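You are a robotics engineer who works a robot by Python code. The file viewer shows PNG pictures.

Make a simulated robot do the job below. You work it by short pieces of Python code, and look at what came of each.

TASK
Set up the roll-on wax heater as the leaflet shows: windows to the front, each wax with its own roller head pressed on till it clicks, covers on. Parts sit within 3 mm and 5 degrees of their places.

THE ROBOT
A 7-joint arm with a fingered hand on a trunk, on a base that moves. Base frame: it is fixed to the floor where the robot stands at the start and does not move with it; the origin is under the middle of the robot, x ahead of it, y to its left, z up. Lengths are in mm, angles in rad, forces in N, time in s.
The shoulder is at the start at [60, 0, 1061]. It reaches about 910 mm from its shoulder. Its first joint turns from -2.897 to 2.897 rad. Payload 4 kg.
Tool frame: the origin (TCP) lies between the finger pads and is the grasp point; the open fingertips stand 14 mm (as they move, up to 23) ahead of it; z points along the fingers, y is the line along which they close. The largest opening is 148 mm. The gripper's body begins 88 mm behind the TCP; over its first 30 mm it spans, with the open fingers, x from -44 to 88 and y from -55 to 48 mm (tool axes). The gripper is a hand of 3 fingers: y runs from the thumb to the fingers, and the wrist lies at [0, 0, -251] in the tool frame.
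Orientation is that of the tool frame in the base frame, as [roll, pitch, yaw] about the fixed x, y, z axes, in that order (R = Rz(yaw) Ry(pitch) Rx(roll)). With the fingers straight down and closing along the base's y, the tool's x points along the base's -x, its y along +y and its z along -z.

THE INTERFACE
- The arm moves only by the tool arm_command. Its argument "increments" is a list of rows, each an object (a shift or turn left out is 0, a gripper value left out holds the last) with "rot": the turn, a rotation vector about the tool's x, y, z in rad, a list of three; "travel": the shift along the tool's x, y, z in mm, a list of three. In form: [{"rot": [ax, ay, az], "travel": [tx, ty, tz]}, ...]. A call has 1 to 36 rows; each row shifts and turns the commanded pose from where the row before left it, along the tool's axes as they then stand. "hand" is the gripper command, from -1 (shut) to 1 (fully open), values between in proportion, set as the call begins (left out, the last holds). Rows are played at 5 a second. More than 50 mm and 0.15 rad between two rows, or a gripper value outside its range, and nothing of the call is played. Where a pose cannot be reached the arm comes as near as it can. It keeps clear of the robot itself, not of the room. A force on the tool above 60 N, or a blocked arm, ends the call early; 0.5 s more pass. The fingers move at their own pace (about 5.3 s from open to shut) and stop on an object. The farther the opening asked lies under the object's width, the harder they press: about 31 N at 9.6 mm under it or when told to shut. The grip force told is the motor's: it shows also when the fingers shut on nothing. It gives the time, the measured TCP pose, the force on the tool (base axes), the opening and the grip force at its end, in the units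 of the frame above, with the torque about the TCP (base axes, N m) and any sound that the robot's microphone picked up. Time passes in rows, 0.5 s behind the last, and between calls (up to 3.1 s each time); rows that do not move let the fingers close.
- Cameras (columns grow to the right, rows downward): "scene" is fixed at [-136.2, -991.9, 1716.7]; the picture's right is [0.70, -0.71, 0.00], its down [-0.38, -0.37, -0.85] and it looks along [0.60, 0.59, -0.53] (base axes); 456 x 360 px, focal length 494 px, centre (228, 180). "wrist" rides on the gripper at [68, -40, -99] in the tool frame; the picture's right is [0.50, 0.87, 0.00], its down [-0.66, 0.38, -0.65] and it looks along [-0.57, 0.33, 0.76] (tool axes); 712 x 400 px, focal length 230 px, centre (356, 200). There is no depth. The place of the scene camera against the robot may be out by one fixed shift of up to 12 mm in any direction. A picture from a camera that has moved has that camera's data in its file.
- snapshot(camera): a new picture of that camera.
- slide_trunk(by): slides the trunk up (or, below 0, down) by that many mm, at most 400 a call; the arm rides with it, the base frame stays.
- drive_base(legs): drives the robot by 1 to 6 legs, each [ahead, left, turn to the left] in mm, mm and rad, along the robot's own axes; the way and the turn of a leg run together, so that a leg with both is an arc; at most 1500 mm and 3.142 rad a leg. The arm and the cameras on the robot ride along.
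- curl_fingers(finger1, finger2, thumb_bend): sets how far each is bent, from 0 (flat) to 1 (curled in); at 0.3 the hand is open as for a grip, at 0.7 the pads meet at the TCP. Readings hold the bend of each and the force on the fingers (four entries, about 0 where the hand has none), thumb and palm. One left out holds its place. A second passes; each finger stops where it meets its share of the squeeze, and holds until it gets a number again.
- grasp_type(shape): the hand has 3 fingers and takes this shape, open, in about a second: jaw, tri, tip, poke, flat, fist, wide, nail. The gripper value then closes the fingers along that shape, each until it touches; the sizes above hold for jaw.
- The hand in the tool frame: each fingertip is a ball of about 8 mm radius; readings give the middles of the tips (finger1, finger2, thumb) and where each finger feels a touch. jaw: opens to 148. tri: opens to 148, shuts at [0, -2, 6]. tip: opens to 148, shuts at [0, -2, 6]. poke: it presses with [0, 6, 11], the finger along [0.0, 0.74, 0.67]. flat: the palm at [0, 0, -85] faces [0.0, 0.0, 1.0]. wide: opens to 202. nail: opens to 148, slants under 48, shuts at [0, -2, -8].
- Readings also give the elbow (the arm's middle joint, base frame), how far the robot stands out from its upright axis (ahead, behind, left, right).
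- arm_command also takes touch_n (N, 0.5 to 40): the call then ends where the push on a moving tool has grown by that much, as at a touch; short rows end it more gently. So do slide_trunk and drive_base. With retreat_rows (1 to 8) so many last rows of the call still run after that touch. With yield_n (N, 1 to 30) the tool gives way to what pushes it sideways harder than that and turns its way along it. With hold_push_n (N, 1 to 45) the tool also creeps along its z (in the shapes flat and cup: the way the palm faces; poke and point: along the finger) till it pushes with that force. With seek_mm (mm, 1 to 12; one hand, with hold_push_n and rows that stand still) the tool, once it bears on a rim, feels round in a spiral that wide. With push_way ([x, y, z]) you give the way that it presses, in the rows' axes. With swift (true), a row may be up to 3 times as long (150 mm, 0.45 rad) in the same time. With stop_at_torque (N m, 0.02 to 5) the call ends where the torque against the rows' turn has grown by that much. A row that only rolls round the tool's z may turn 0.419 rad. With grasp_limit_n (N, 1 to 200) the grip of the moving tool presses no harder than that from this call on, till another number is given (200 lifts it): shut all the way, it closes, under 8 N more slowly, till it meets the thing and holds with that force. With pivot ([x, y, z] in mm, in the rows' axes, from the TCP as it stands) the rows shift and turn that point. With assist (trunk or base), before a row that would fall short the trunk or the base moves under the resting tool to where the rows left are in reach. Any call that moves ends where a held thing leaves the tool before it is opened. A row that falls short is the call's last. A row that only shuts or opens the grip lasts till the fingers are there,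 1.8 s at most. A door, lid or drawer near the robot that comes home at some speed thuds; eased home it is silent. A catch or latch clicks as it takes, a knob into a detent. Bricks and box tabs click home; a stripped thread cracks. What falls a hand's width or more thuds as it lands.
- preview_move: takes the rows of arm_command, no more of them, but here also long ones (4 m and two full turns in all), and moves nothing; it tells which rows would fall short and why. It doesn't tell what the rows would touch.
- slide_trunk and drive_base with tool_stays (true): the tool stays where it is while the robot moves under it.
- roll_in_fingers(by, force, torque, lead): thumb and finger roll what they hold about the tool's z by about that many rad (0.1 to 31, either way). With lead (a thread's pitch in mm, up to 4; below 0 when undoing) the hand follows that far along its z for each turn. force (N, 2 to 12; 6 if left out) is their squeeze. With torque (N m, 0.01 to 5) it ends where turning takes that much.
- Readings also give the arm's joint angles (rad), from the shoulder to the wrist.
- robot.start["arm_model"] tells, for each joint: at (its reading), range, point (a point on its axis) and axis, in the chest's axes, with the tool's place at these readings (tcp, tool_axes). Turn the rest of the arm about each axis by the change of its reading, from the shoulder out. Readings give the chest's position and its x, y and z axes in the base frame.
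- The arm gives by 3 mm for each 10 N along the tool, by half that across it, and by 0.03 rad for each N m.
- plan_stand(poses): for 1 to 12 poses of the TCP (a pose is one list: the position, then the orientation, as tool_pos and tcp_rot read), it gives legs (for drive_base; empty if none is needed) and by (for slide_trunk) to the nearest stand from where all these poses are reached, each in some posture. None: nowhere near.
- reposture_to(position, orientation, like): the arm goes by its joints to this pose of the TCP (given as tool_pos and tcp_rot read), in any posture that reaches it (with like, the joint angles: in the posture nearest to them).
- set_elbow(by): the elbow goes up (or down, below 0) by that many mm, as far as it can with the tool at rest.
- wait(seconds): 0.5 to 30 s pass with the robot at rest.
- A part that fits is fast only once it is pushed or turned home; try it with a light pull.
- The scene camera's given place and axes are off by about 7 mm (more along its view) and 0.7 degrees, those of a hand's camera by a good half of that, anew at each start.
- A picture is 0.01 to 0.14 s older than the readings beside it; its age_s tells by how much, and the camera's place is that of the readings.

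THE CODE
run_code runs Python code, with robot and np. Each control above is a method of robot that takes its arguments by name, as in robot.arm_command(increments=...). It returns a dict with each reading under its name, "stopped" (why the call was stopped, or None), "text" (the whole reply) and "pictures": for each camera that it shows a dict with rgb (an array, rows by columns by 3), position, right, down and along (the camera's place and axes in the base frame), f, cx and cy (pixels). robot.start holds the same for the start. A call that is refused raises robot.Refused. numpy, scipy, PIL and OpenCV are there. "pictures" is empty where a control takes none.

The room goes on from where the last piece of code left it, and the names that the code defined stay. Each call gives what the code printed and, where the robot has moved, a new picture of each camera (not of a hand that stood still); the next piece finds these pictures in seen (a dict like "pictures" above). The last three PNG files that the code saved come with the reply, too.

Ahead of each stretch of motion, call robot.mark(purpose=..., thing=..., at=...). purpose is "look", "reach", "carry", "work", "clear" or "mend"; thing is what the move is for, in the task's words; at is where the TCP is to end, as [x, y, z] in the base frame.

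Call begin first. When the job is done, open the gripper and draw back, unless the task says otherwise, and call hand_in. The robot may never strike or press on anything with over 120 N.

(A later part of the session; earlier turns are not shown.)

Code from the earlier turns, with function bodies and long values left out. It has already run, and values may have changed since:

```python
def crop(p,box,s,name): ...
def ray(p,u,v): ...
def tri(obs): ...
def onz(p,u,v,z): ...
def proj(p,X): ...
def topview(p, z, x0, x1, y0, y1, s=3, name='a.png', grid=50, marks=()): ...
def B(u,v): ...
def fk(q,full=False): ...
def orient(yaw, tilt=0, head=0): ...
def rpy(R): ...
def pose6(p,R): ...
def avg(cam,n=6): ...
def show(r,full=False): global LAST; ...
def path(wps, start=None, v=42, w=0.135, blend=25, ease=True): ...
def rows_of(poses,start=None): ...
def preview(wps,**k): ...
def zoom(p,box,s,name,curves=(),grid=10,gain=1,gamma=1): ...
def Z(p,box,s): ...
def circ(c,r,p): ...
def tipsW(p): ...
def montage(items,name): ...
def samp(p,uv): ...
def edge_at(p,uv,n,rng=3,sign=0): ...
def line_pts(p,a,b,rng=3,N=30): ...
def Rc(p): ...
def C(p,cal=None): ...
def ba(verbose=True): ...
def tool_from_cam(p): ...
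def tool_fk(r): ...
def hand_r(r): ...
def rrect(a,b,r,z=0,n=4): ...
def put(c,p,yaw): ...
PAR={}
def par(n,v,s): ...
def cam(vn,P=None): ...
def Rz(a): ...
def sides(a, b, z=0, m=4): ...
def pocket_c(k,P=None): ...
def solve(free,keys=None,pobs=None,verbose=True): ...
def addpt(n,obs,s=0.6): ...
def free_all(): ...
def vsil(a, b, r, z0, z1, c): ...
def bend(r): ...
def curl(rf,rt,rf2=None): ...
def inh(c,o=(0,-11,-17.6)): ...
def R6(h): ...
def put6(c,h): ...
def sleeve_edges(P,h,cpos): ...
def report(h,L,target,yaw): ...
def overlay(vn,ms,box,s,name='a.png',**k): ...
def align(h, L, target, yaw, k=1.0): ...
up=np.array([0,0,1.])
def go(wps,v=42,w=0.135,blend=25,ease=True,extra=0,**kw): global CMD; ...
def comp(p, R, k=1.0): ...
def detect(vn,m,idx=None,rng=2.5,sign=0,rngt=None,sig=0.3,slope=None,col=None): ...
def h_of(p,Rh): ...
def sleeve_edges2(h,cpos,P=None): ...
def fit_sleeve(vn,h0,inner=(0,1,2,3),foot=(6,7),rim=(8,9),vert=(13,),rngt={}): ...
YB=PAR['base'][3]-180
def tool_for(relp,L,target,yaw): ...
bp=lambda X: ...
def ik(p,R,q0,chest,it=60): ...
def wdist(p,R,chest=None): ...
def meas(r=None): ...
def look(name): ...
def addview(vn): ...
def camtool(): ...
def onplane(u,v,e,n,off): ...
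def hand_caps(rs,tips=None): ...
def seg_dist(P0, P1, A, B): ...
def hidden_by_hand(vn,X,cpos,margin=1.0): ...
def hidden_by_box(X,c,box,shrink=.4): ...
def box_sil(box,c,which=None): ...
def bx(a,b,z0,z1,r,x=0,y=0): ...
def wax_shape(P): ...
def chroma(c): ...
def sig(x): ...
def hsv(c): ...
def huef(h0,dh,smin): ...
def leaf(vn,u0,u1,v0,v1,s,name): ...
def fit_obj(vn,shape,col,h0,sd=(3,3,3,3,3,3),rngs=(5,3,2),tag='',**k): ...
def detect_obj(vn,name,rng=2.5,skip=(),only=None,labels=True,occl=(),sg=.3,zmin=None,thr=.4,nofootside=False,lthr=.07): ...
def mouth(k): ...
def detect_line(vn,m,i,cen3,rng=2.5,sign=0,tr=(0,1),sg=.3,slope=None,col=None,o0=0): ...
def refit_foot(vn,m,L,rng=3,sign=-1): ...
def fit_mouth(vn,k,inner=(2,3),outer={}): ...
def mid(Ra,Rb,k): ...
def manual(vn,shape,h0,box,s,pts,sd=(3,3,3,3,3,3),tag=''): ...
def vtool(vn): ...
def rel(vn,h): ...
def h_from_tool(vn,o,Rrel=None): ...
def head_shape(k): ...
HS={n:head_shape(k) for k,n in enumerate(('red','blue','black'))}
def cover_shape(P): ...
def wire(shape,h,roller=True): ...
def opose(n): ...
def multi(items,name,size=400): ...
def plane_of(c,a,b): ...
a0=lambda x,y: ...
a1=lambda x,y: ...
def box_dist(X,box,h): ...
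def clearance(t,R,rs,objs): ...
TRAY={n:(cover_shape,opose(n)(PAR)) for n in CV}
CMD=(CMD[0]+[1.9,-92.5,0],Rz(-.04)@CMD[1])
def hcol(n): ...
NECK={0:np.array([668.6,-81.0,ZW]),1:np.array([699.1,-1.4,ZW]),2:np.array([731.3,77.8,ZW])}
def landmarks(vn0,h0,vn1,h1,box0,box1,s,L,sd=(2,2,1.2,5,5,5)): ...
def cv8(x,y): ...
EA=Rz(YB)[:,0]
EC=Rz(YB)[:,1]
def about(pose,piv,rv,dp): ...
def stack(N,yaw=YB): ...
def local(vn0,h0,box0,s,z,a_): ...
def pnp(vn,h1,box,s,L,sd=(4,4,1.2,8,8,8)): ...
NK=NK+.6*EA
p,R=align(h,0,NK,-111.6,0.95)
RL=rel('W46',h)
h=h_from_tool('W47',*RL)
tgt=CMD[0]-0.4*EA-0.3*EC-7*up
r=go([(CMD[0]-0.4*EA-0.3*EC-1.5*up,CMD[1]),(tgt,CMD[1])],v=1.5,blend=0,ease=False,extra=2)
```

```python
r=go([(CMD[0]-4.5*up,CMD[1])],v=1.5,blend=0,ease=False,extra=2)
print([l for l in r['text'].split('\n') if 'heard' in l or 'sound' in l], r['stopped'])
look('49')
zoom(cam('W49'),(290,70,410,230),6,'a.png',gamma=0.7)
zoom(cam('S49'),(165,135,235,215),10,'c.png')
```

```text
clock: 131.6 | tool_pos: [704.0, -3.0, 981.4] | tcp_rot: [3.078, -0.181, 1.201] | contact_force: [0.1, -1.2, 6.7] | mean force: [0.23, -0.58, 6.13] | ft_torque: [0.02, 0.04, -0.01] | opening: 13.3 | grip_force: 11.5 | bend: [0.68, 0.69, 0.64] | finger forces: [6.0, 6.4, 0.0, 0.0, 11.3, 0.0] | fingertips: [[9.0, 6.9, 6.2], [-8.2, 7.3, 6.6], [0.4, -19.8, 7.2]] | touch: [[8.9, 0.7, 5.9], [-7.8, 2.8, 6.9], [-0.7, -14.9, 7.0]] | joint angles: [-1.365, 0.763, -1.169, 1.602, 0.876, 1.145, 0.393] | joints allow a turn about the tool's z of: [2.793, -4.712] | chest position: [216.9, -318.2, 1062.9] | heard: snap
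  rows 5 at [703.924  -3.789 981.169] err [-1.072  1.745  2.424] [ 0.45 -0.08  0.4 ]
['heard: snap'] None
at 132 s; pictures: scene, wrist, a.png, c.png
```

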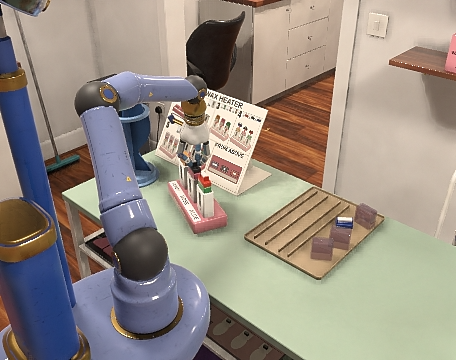

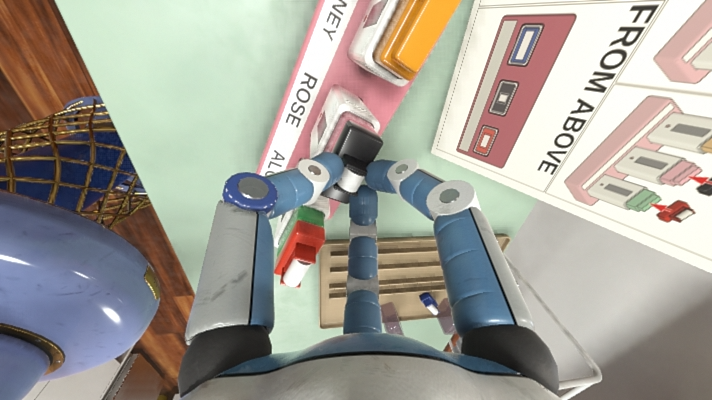

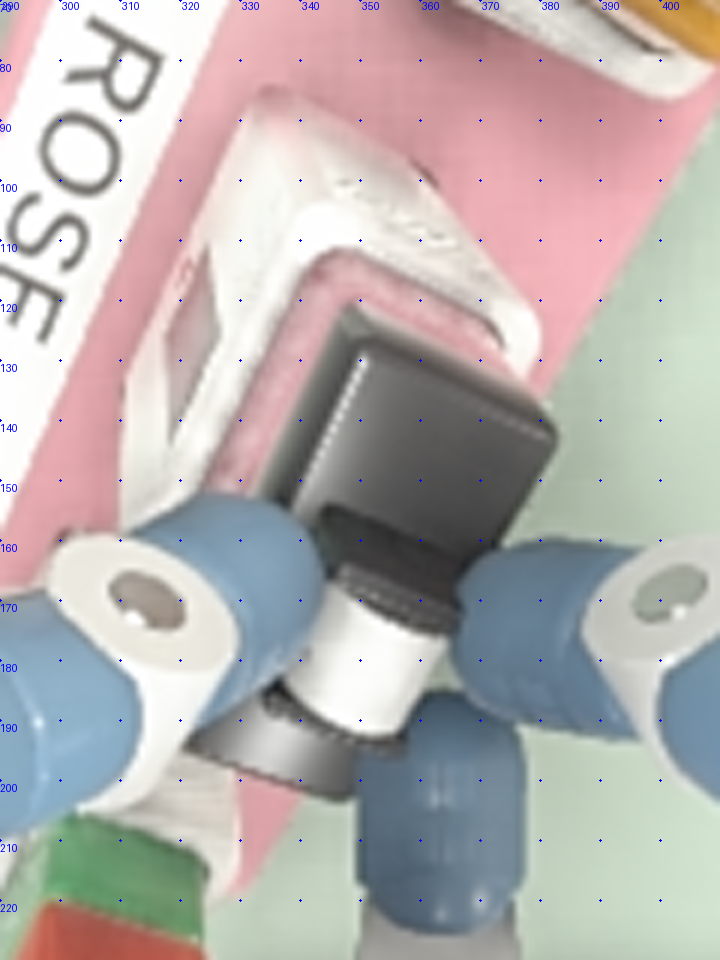

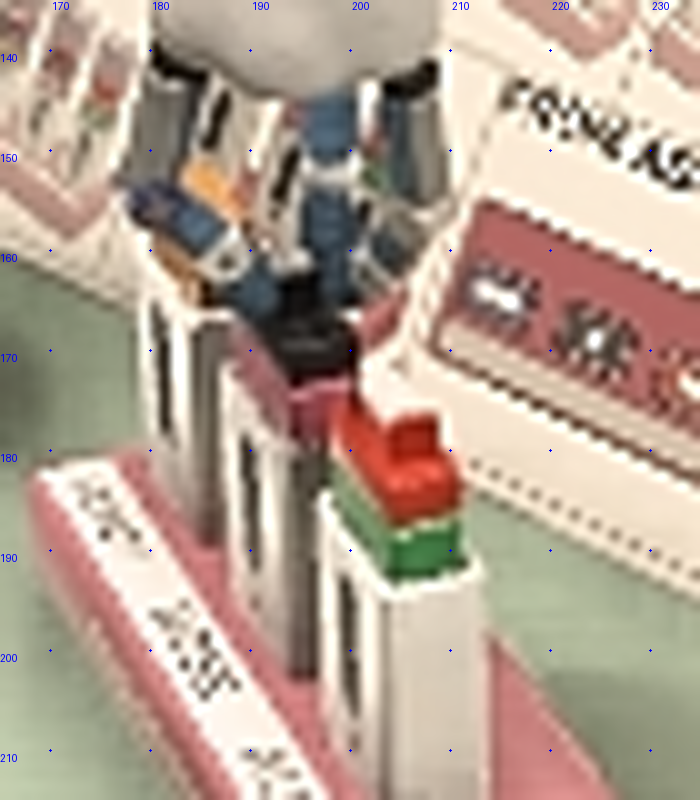

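```python
seat=CMD[0].copy()
r=go([(CMD[0]+7*up-1.2*EC,CMD[1])],v=2.5,blend=0,ease=False,extra=2)
look('50')
zoom(cam('W50'),(290,70,410,230),6,'a.png',gamma=0.7)
zoom(cam('S50'),(165,135,235,215),10,'c.png')
```

```text
clock: 132.7 | tool_pos: [703.3, -2.5, 983.6] | tcp_rot: [3.076, -0.177, 1.201] | contact_force: [0.2, -1.1, -0.9] | mean force: [0.08, -0.15, -1.67] | ft_torque: [0.0, 0.0, -0.01] | opening: 13.2 | grip_force: 9.9 | bend: [0.68, 0.68, 0.64] | finger forces: [5.2, 4.8, 0.0, 0.1, 10.2, 0.1] | fingertips: [[9.3, 6.2, 6.7], [-8.2, 7.3, 6.6], [-0.2, -21.8, 7.6]] | touch: [[9.0, 0.9, 6.9], [-8.2, 1.4, 6.2], [0.1, -15.6, 7.0]] | joint angles: [-1.37, 0.757, -1.175, 1.597, 0.867, 1.15, 0.401] | joints allow a turn about the tool's z of: [2.793, -3.84] | chest position: [217.3, -317.8, 1062.9]
  rows 5 at [703.689  -3.505 984.29 ] err [-0.189  1.592 -1.455] [ 0.26 -0.11  0.37]
at 133 s; pictures: scene, wrist, a.png, c.png
```

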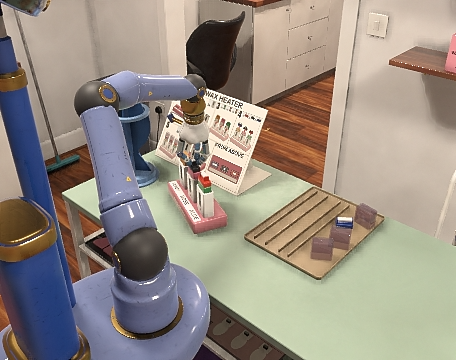

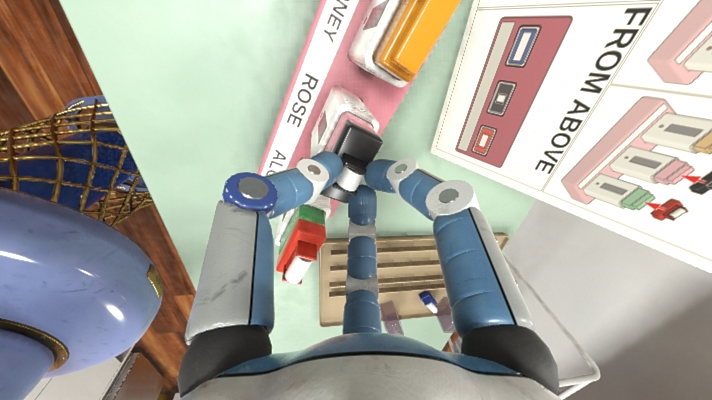

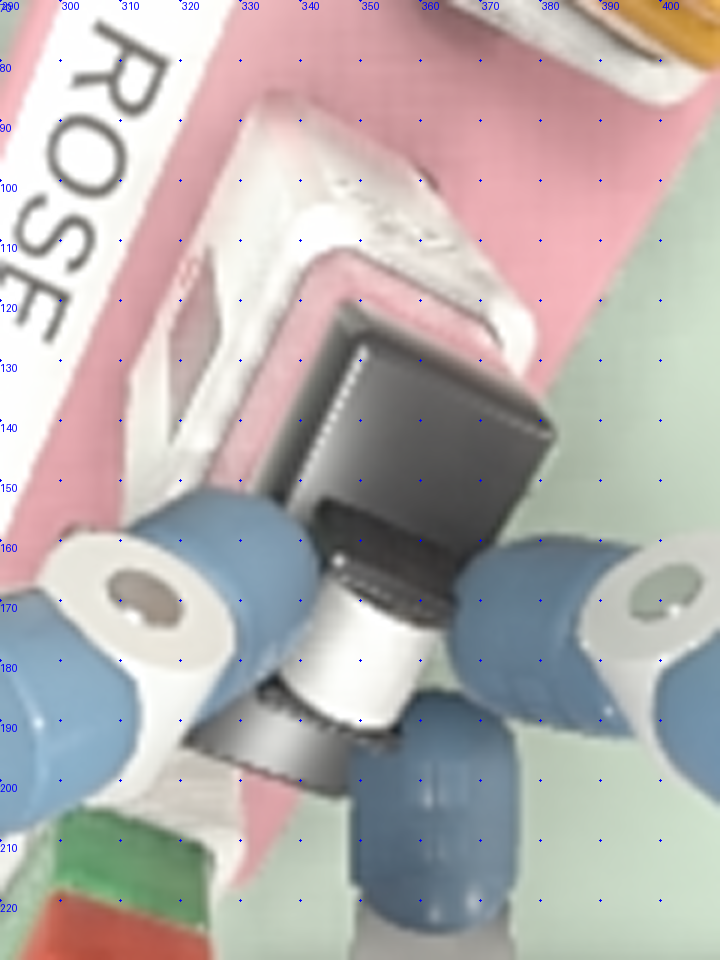

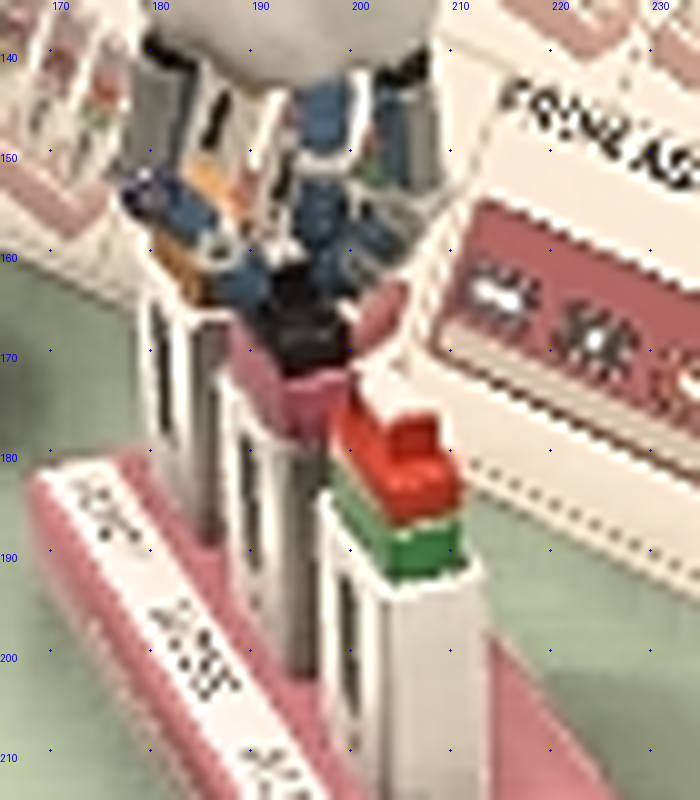

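```python
r=go([(CMD[0]-4*up,CMD[1])],v=2,blend=0,ease=False,extra=1)
robot.mark(purpose='clear',thing='black roller head',at=[float(CMD[0][0]),float(CMD[0][1]),1025.])
r=curl(25,35)
look('51')
print(TRAY if len(str(TRAY))<1500 else type(TRAY))
print({n:opose(n)(PAR) for n in ('blue','c0','c1','c2')})
zoom(cam('S51'),(295,190,395,275),9,'c.png')
zoom(cam('W51'),(370,270,470,345),9,'b.png')
zoom(cam('W51'),(290,70,410,230),6,'a.png',gamma=0.7)
```

```text
clock: 133.7 | tool_pos: [703.8, -2.8, 981.9] | tcp_rot: [3.076, -0.177, 1.201] | contact_force: [1.1, 0.1, 0.3] | ft_torque: [0.05, 0.04, -0.03] | opening: 13.1 | grip_force: 10.7 | bend: [0.68, 0.68, 0.64] | finger forces: [5.4, 5.3, 0.0, 0.0, 10.4, 0.1] | fingertips: [[9.3, 6.2, 6.7], [-8.2, 7.3, 6.6], [-0.2, -21.8, 7.6]] | touch: [[9.0, 1.3, 7.0], [-8.8, 1.7, 5.3], [0.2, -14.8, 6.9]] | joint angles: [-1.379, 0.775, -1.196, 1.602, 0.892, 1.159, 0.386] | joints allow a turn about the tool's z of: [2.793, -3.84] | chest position: [217.1, -317.8, 1062.8]
  rows 3 at [703.324  -3.447 981.151] err [-0.554  1.65  -0.594] [ 0.25 -0.12  0.3 ]
clock: 134.8 | tool_pos: [703.7, -2.9, 981.5] | tcp_rot: [3.078, -0.177, 1.202] | contact_force: [0.1, -0.7, 0.5] | mean force: [0.08, -0.18, 0.24] | ft_torque: [0.01, -0.04, -0.02] | opening: 39.5 | grip_force: 0.0 | bend: [0.6, 0.6, 0.55] | finger forces: [0.0, 0.1, 0.1, 0.1, 0.1, 0.0] | fingertips: [[23.1, 14.5, 6.2], [-22.6, 13.3, 6.1], [0.0, -35.7, 6.4]] | joint angles: [-1.379, 0.775, -1.194, 1.602, 0.892, 1.157, 0.386] | chest position: [217.2, -317.9, 1062.8]
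{'c0': (<function cover_shape at 0x7f2ce7656520>, array([ 789.56 , -423.428,  806.476,    0.   ,    0.   ,  -52.51 ])), 'c1': (<function cover_shape at 0x7f2ce7656520>, array([ 865.361, -431.191,  806.476,    0.   ,    0.   ,  -63.913])), 'c2': (<function cover_shape at 0x7f2ce7656520>, array([1007.53 , -425.458,  806.476,    0.   ,    0.   ,  -97.12 ])), 'blue': (<function head_shape.<locals>.f at 0x7f2ce7656f20>, array([ 951.582, -392.109,  806.476,    0.   ,    0.   ,  -47.67 ])), 'black': (<function head_shape.<locals>.f at 0x7f2ce76571a0>, array([ 999.431, -296.384,  806.471,    0.   ,    0.   ,   -3.999]))}
{'blue': array([ 950.643, -391.89 ,  806.471,    0.   ,    0.   ,  -47.219]), 'c0': array([ 789.56 , -423.428,  806.471,    0.   ,    0.   ,  -52.51 ]), 'c1': array([ 865.361, -431.191,  806.471,    0.   ,    0.   ,  -63.913]), 'c2': array([1007.53 , -425.458,  806.471,    0.   ,    0.   ,  -97.12 ])}
at 135 s; pictures: scene, wrist, c.png, b.png, a.png
```

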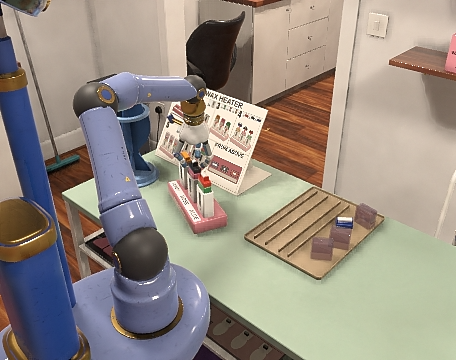

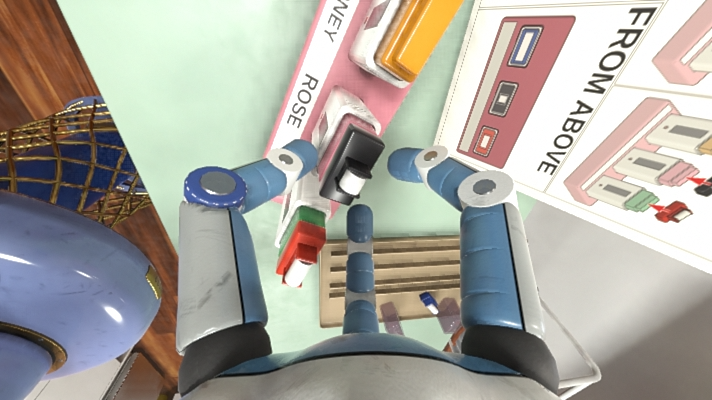

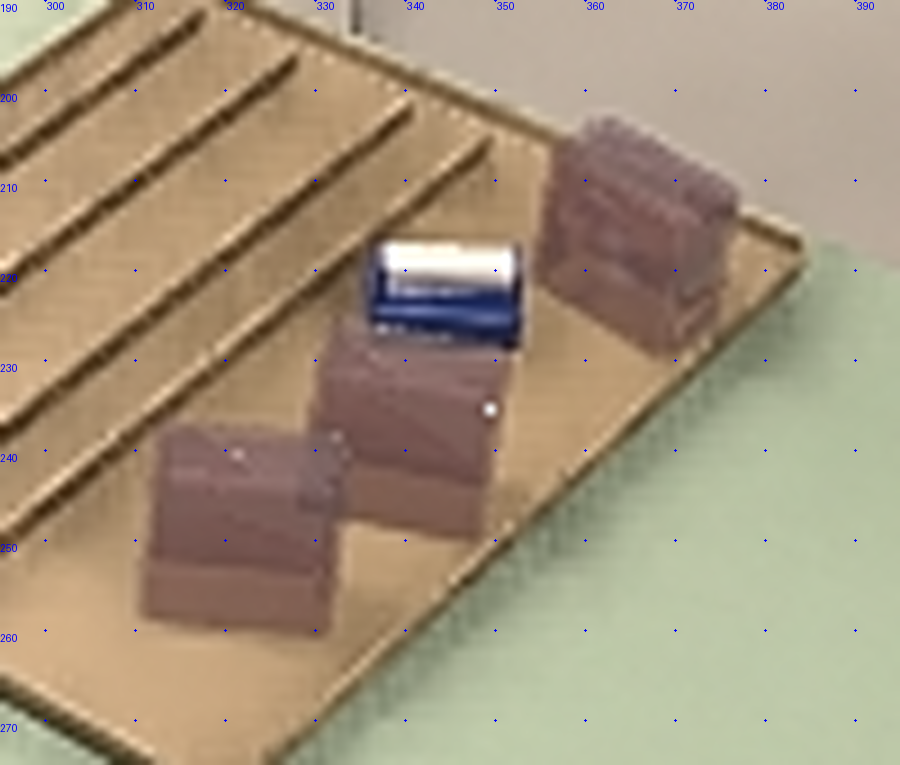

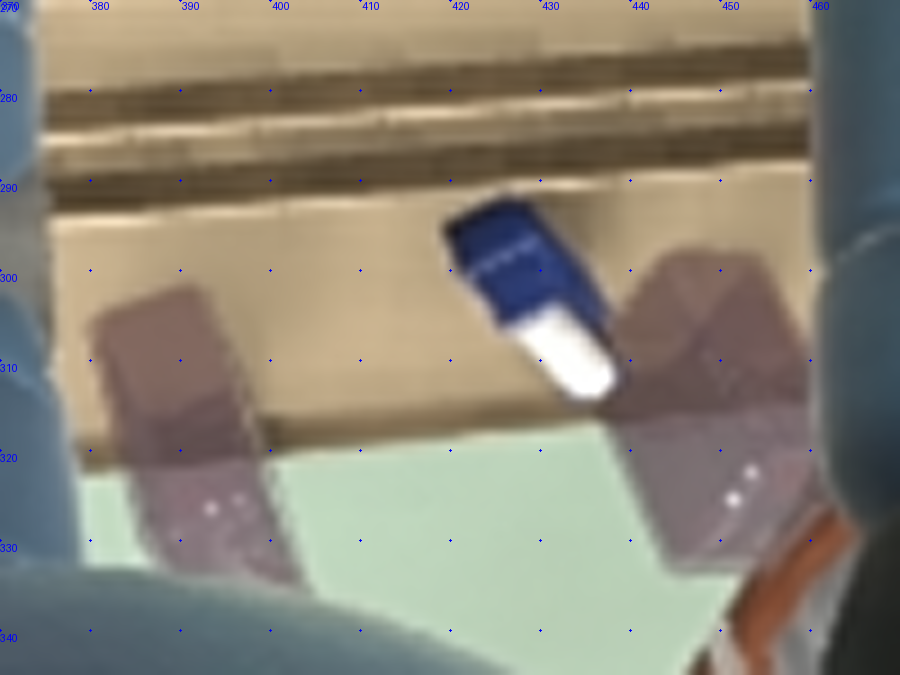

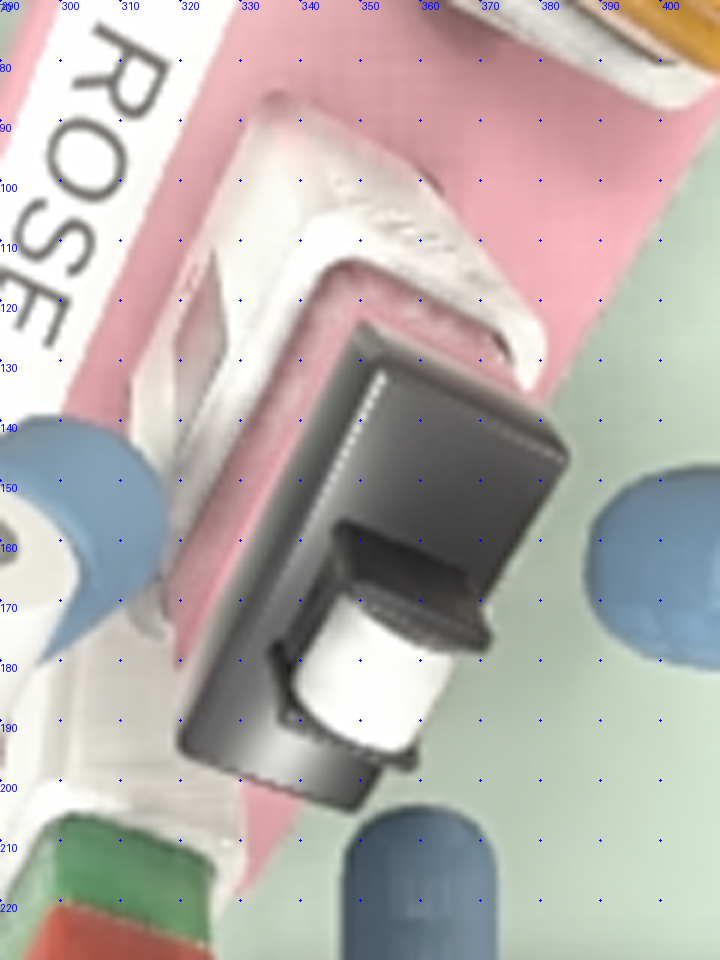

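```python
TRAY.pop('black',None)
hb=opose('blue')(PAR)
print(HS['blue'](PAR)[0])
for tilt in (0,4,5,6,8):
    Rg=orient(-227.2,tilt,-6)
    tg=put6(np.array([0,0,22.5]),hb)-Rg@np.array([0,-6.5,6.5])
    print(tilt,tg,wdist(tg,Rg),clearance(tg,Rg,(26,26,31),TRAY),clearance(tg,Rg,(25,25,35),TRAY))
Rg=orient(-227.2,6,-6);tg=put6(np.array([0,0,22.5]),hb)-Rg@np.array([0,-6.5,6.5])
wps=[(CMD[0]+50*up,CMD[1]),((790,-170,1020),mid(CMD[1],Rg,0.45)),(tg+np.array([-5,10,100]),Rg),(tg+50*up,Rg)]
preview(wps)
for dz in (10,20,30,40,50): print(dz,clearance(tg+dz*up,Rg,(25,25,35),TRAY))
```

```text
[(array([0.   , 0.   , 7.213]), array([24.754, 11.426,  7.213]), np.float64(2.783327960960253)), (array([21.86,  0.  , 21.11]), array([1.048, 7.721, 8.683]), 1), (array([-21.86,   0.  ,  21.11]), array([1.048, 7.721, 8.683]), 1), (array([ 0.   ,  0.   , 23.512]), array([26.584,  6.672,  6.672]), np.float64(6.661719689709252))]
0 [ 945.874 -396.307  835.471] 673.6713224529916 {'c0': 81.6, 'c1': 24.0, 'c2': 21.6, 'blue': 3.8} {'c0': 82.0, 'c1': 24.3, 'c2': 21.7, 'blue': 3.4}
4 [ 945.434 -396.26   835.157] 655.6994050665157 {'c0': 78.5, 'c1': 20.2, 'c2': 23.6, 'blue': 3.8} {'c0': 78.9, 'c1': 20.5, 'c2': 24.2, 'blue': 3.4}
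5 [ 945.327 -396.249  835.074] 651.2132324010727 {'c0': 77.8, 'c1': 19.3, 'c2': 23.8, 'blue': 3.4} {'c0': 78.2, 'c1': 19.6, 'c2': 24.4, 'blue': 3.1}
6 [ 945.222 -396.238  834.988] 646.7326731590939 {'c0': 77.1, 'c1': 18.4, 'c2': 24.1, 'blue': 3.1} {'c0': 77.5, 'c1': 18.7, 'c2': 24.7, 'blue': 2.7}
8 [ 945.016 -396.216  834.812] 637.7944112452539 {'c0': 75.8, 'c1': 16.8, 'c2': 24.6, 'blue': 2.5} {'c0': 76.2, 'c1': 17.1, 'c2': 25.1, 'blue': 2.1}
19 rows
every row is in reach
fingertips at the last pose, as now bent (base frame): [[952.0, -420.0, 879.0], [922.0, -386.0, 876.0], [973.0, -369.0, 881.0]]
10 {'c0': 79.3, 'c1': 23.4, 'c2': 24.8, 'blue': 3.7}
20 {'c0': 82.2, 'c1': 29.7, 'c2': 25.5, 'blue': 7.8}
30 {'c0': 85.9, 'c1': 33.0, 'c2': 25.6, 'blue': 15.5}
40 {'c0': 90.4, 'c1': 36.9, 'c2': 27.7, 'blue': 24.5}
50 {'c0': 95.7, 'c1': 42.4, 'c2': 32.1, 'blue': 33.9}
at 135 s; pictures: scene, wrist
```

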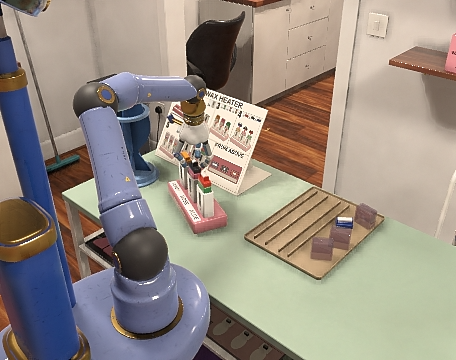

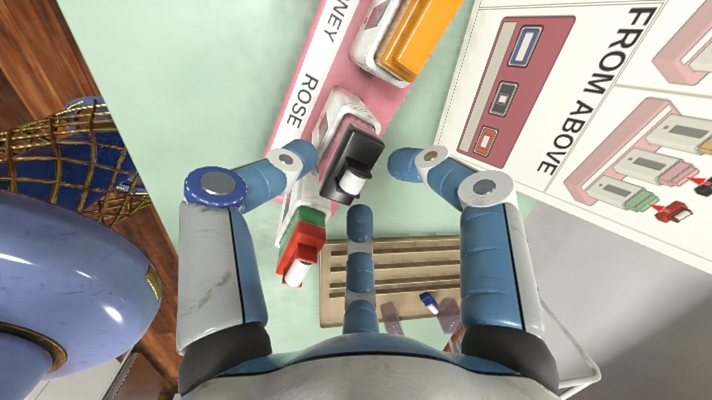

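```python
Rg=orient(-227.2,5.5,-6);tg=put6(np.array([0,0,23.3]),hb)-Rg@np.array([0,-8,6.5])
robot.mark(purpose='reach',thing='blue roller head',at=[float(x) for x in tg])
wps=[(CMD[0]+55*up,CMD[1]),((790,-170,1020),mid(CMD[1],Rg,0.45)),(tg+np.array([-5,10,100]),Rg),(tg+35*up,Rg)]
r=go(wps,extra=1)
look('52')
h,m=fit_obj('W52',HS['blue'],hcol('blue'),hb,sd=(3,3,0.3,0.2,0.2,3),rngs=(6,4,2))
print(h,hb)
overlay('W52',[m],(290,90,430,230),6,'a.png',gamma=0.7)
```

```text
clock: 139.6 | tool_pos: [945.1, -395.4, 869.5] | tcp_rot: [-3.072, -0.071, -0.83] | contact_force: [0.5, 0.2, 0.3] | ft_torque: [0.0, -0.03, 0.03] | opening: 39.6 | grip_force: 0.0 | bend: [0.6, 0.6, 0.55] | finger forces: [0.0, 0.0, 0.0, 0.1, 0.0, 0.0] | fingertips: [[23.1, 14.5, 6.2], [-22.6, 13.3, 6.1], [0.0, -35.7, 6.4]] | joint angles: [-0.173, 1.367, -1.215, 0.632, 1.199, 1.44, 1.981] | joints allow a turn about the tool's z of: [1.047, -5.061] | chest position: [216.6, -317.9, 1059.4]
  rows 21 at [ 944.59  -395.868  869.517] err [ 0.412  1.395 -1.219] [ 0.3  -0.2  -0.18]
h_W52 [ 951.43 -391.61  806.54    0.04    0.1   -48.01] +- [0.14 0.11 0.29 0.18 0.19 0.36]
bad: [(('W52', 'h_W52@W52', 5), 0.98)]
[ 951.435 -391.611  806.536    0.038    0.096  -48.008] [ 950.643 -391.89   806.471    0.       0.     -47.219]
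at 140 s; pictures: scene, wrist, a.png
```

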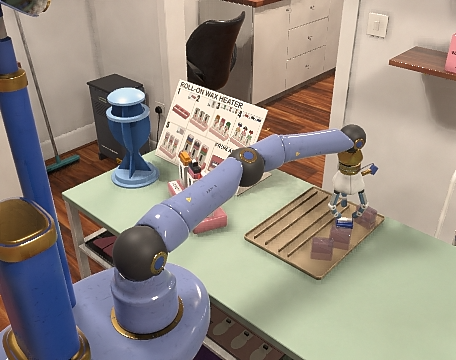

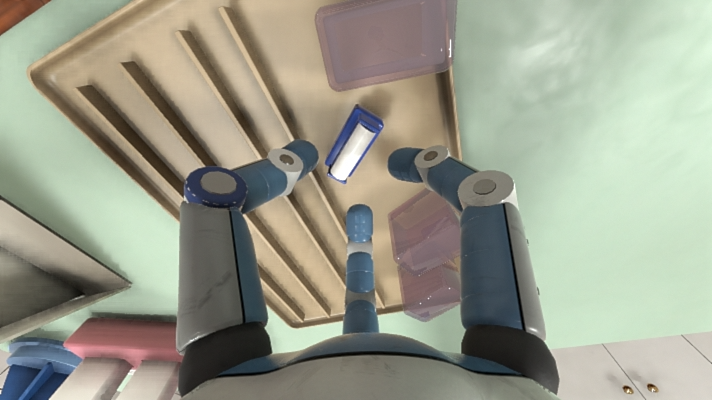

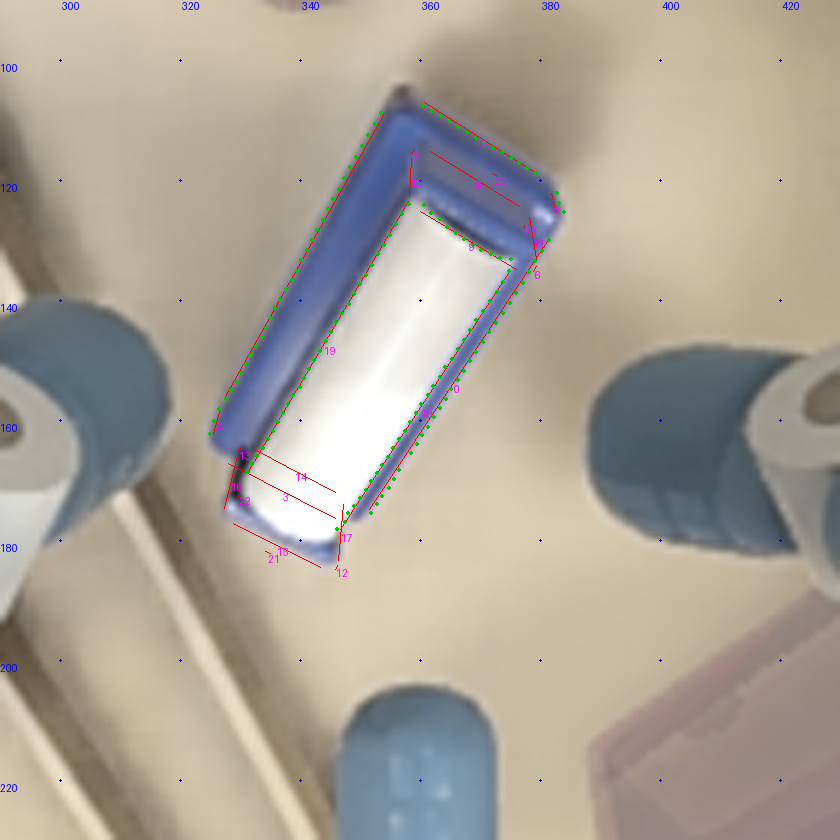

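```python
hb=np.array([951.4,-391.6,806.5,0,0,-47.8])
Rg=orient(-227.8,5.5,-6);tg=put6(np.array([0,0,23.3]),hb)-Rg@np.array([0,-7,6.5])
p,R=comp(tg,Rg,0.8)
r=go([(p+15*up,R),(p,R)],v=12,blend=8,extra=1)
r=curl(20,25.5)
look('53')
h,m=fit_obj('W53',HS['blue'],hcol('blue'),hb,sd=(3,3,0.3,0.2,0.2,3),rngs=(4,3,2))
print(h,rel('W53',h)[0])
overlay('W53',[m],(290,90,430,230),6,'a.png',gamma=0.7)
```

```text
clock: 140.8 | tool_pos: [947.1, -395.6, 836.8] | tcp_rot: [-3.074, -0.072, -0.828] | contact_force: [-0.3, 0.0, -0.7] | ft_torque: [0.04, 0.0, -0.01] | opening: 39.6 | grip_force: 0.1 | bend: [0.6, 0.6, 0.55] | finger forces: [0.0, 0.0, 0.1, 0.1, 0.1, 0.1] | fingertips: [[23.1, 14.5, 6.2], [-22.6, 13.3, 6.1], [0.0, -35.7, 6.4]] | joint angles: [-0.171, 1.412, -1.189, 0.635, 1.203, 1.388, 1.977] | joints allow a turn about the tool's z of: [1.047, -5.061] | chest position: [216.7, -317.9, 1059.4]
  rows 6 at [ 946.438 -395.552  836.361] err [ 1.151  1.803 -0.438] [ 0.41 -0.34  0.35]
clock: 141.7 | tool_pos: [947.1, -395.6, 837.2] | tcp_rot: [-3.073, -0.072, -0.83] | contact_force: [-0.7, 0.4, -0.5] | mean force: [0.01, 0.0, 0.04] | ft_torque: [0.0, -0.01, 0.01] | opening: 26.7 | grip_force: 0.1 | bend: [0.63, 0.63, 0.6] | finger forces: [0.0, 0.0, 0.1, 0.0, 0.0, 0.0] | fingertips: [[18.8, 10.7, 6.5], [-18.2, 10.4, 6.2], [0.6, -27.2, 5.5]] | joint angles: [-0.171, 1.41, -1.189, 0.635, 1.203, 1.386, 1.977] | chest position: [216.6, -317.9, 1059.4]
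h_W53 [ 951.88 -391.84  806.24    0.09    0.01  -48.21] +- [0.17 0.12 0.26 0.19 0.19 0.34]
bad: [(('W53', 'h_W53@W53', 2), 2.29)]
[ 951.882 -391.835  806.243    0.091    0.011  -48.207] [-1.281 -4.37  30.906]
at 142 s; pictures: scene, wrist, a.png
```

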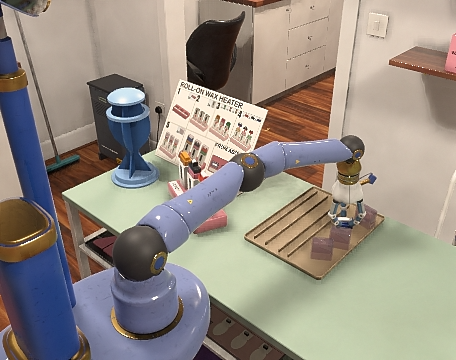

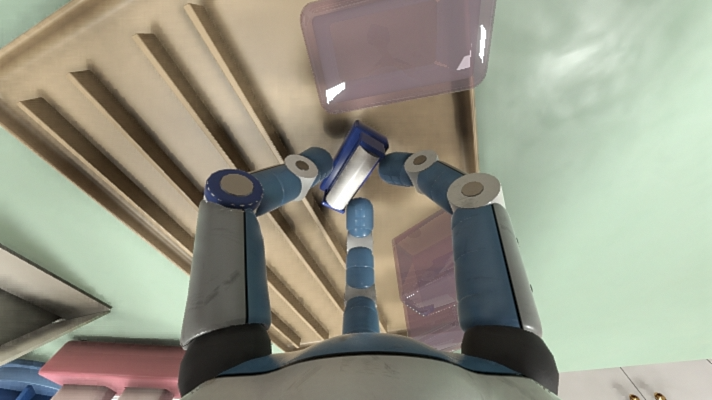

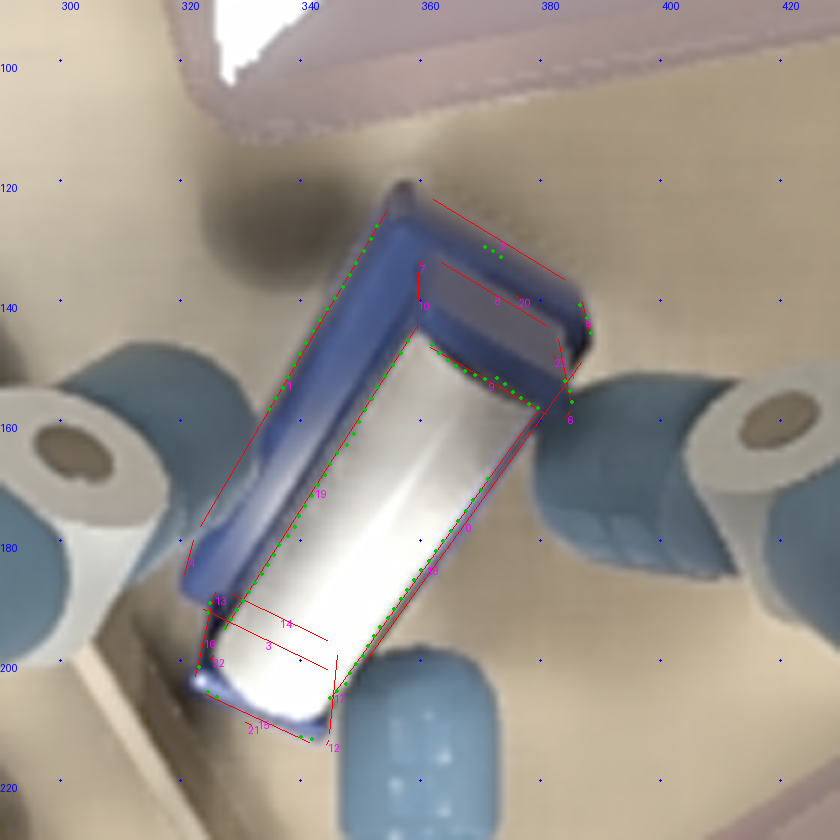

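```python
r=curl(12.5,16)
look('54')
h,m=fit_obj('W54',HS['blue'],hcol('blue'),h,sd=(2,2,0.6,2,1,2),rngs=(4,3,2))
print(h,rel('W54',h)[0])
overlay('W54',[m],(290,90,430,230),6,'a.png',gamma=0.7)
```

```text
clock: 143.0 | tool_pos: [946.2, -394.4, 837.2] | tcp_rot: [-3.073, -0.072, -0.83] | contact_force: [0.1, 0.2, 0.5] | mean force: [-0.26, 0.05, 1.32] | ft_torque: [-0.02, 0.03, 0.02] | opening: 14.4 | grip_force: 13.8 | bend: [0.66, 0.67, 0.65] | finger forces: [6.8, 6.9, 0.1, 0.1, 13.8, 0.1] | fingertips: [[11.9, 8.0, 6.5], [-11.7, 8.4, 5.8], [-0.1, -17.7, 7.2]] | touch: [[12.0, 2.8, 6.0], [-11.0, 2.2, 6.9], [-0.2, -13.2, 6.1]] | joint angles: [-0.169, 1.41, -1.189, 0.634, 1.203, 1.389, 1.977] | chest position: [216.6, -317.9, 1059.4]
h_W54 [ 950.88 -391.93  805.66    1.1     0.61  -47.49] +- [0.23 0.19 0.42 0.46 0.5  0.35]
bad: [(('W54', 'h_W54@W54', 1), 0.69), (('W54', 'h_W54@W54', 9), 0.77), (('W54', 'h_W54@W54', 15), 0.65)]
[ 950.88  -391.927  805.662    1.103    0.614  -47.486] [-1.193 -3.371 31.11 ]
at 143 s; pictures: scene, wrist, a.png
```

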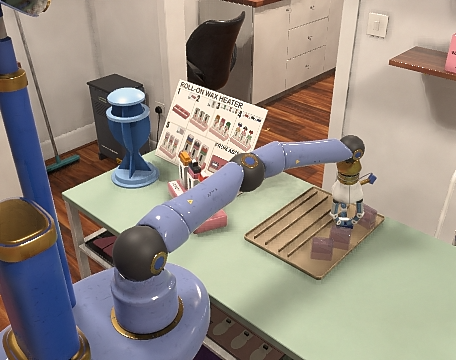

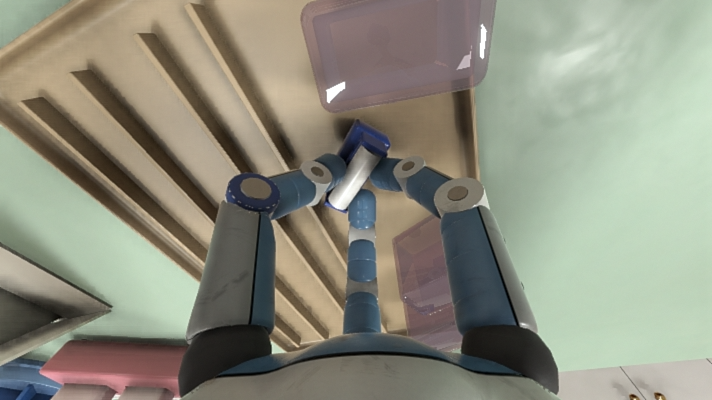

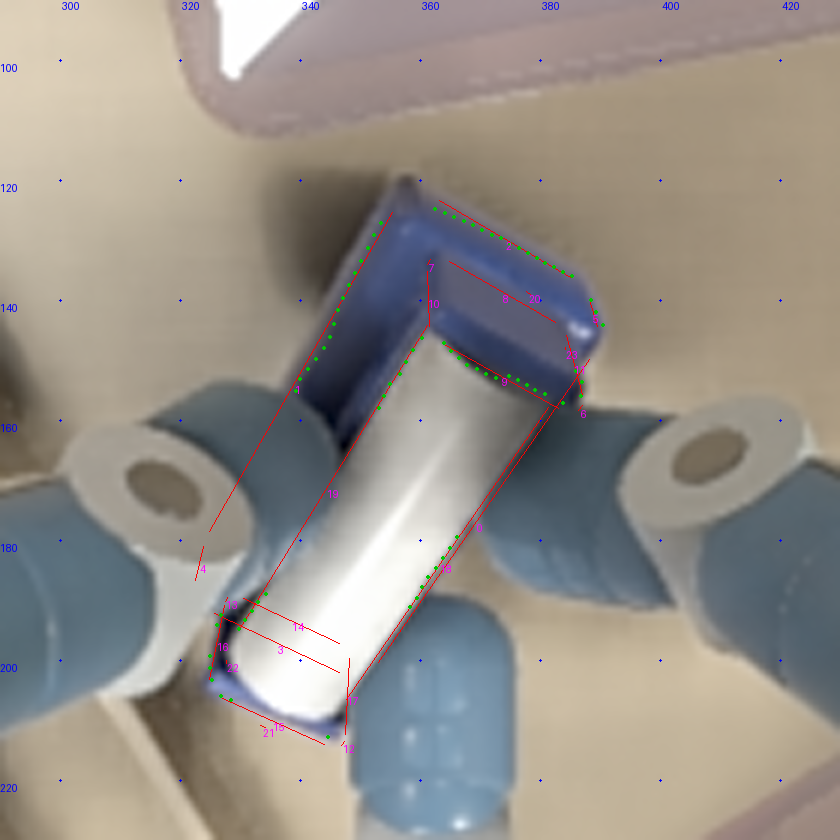

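```python
h54,m=fit_obj('W54',HS['blue'],hcol('blue'),np.array([951.0,-391.6,806.4,0,0,-47.6]),sd=(2,2,0.3,0.2,0.2,2),rngs=(2,1.5),tag='b',skip=(1,9))
RL=rel('W54',h54);print(h54,RL[0])
NK=np.array(NECK[2],float) if len(NECK[2])==3 else np.r_[NECK[2],948.]
pT,RT=tool_for(RL,0,NK,YB);print(NK,YB,pT,wdist(pT,RT))
robot.mark(purpose='carry',thing='blue roller head',at=[float(x) for x in pT])
wps=[(CMD[0]+75*up,CMD[1]),((860,-220,1025),mid(CMD[1],RT,0.45)),(pT+np.array([35,-25,62]),RT),(pT+26*up,RT)]
preview(wps)
r=go(wps,extra=2)
look('55')
h0=h_from_tool('W55',*RL)
h,m=fit_obj('W55',HS['blue'],hcol('blue'),h0,sd=(2,2,1,3,2,2),rngs=(4,3,2),skip=(9,))
report(h0,0,NK,YB);report(h,0,NK,YB)
overlay('W55',[m],(290,90,430,230),6,'a.png',gamma=0.7)
zoom(cam('W55'),(290,70,430,230),6,'b.png',stack(NK,YB),gamma=0.8)
zoom(cam('S55'),(160,125,230,205),10,'c.png')
```

```text
h_W54b [ 951.04 -392.05  806.16    0.02    0.    -47.27] +- [0.17 0.14 0.28 0.2  0.2  0.39]
bad: [(('W54', 'h_W54b@W54', 15), 1.02)]
[ 951.04  -392.049  806.161    0.018    0.002  -47.266] [-0.959 -3.44  30.631]
[731.3  77.8 948. ] -111.37184903171178 [726.615  80.963 978.316] 632.9499869256721
17 rows
would fall short: row 11, 12, 13, 14, 15 (row 11: joint 7 at its end (1 is at the shoulder); short by 4.0 mm and 0.017 rad; another posture of the arm reaches the last pose; with assist the robot looks for a place from which the rows are in reach)
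fingertips at the last pose, as now bent (base frame): [[715.0, 74.0, 998.0], [723.0, 96.0, 997.0], [744.0, 76.0, 999.0]]
clock: 145.8 | tool_pos: [817.8, -98.6, 1031.1] | tcp_rot: [-3.067, -0.072, -1.594] | contact_force: [-0.4, 0.2, -0.7] | ft_torque: [-0.02, 0.0, -0.04] | opening: 14.3 | grip_force: 13.2 | bend: [0.66, 0.67, 0.65] | finger forces: [6.6, 6.7, 0.0, 0.1, 13.3, 0.0] | fingertips: [[11.9, 8.0, 6.5], [-10.3, 9.4, 6.2], [-0.1, -17.7, 7.2]] | touch: [[12.6, 2.5, 6.0], [-11.1, 3.2, 5.0], [-0.5, -12.5, 6.1]] | joint angles: [-0.906, 1.37, -1.972, 1.002, 1.545, 1.932, 3.009] | out of reach, approached as far as the arm can: row 11 (row 11: joint 7 at its end (1 is at the shoulder); short by 4.0 mm and 0.017 rad) | joints allow a turn about the tool's z of: [0.0, -5.934] | chest position: [216.6, -317.0, 1061.7]
  rows 19 at [ 817.731  -99.168 1030.777] err [  91.116 -180.131   26.462] [-0.06 -0.36 20.29]
h_W55 [ 824.23 -101.34 1001.37    0.54   -2.36  -90.79] +- [0.2  0.27 0.65 0.7  0.58 0.32]
bad: [(('W55', 'h_W55@W55', 5), 0.61), (('W55', 'h_W55@W55', 11), 0.64)]
foot [ 823.412 -100.506 1000.496] off target (along, across, up) [132.477 150.756  52.496] tilt [ 0.007 -0.359] yaw off 20.29411562618334
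foot [ 824.225 -101.343 1001.368] off target (along, across, up) [132.96  151.818  53.368] tilt [ 0.536 -2.36 ] yaw off 20.57927917339407
at 146 s; pictures: scene, wrist, a.png, b.png, c.png
```

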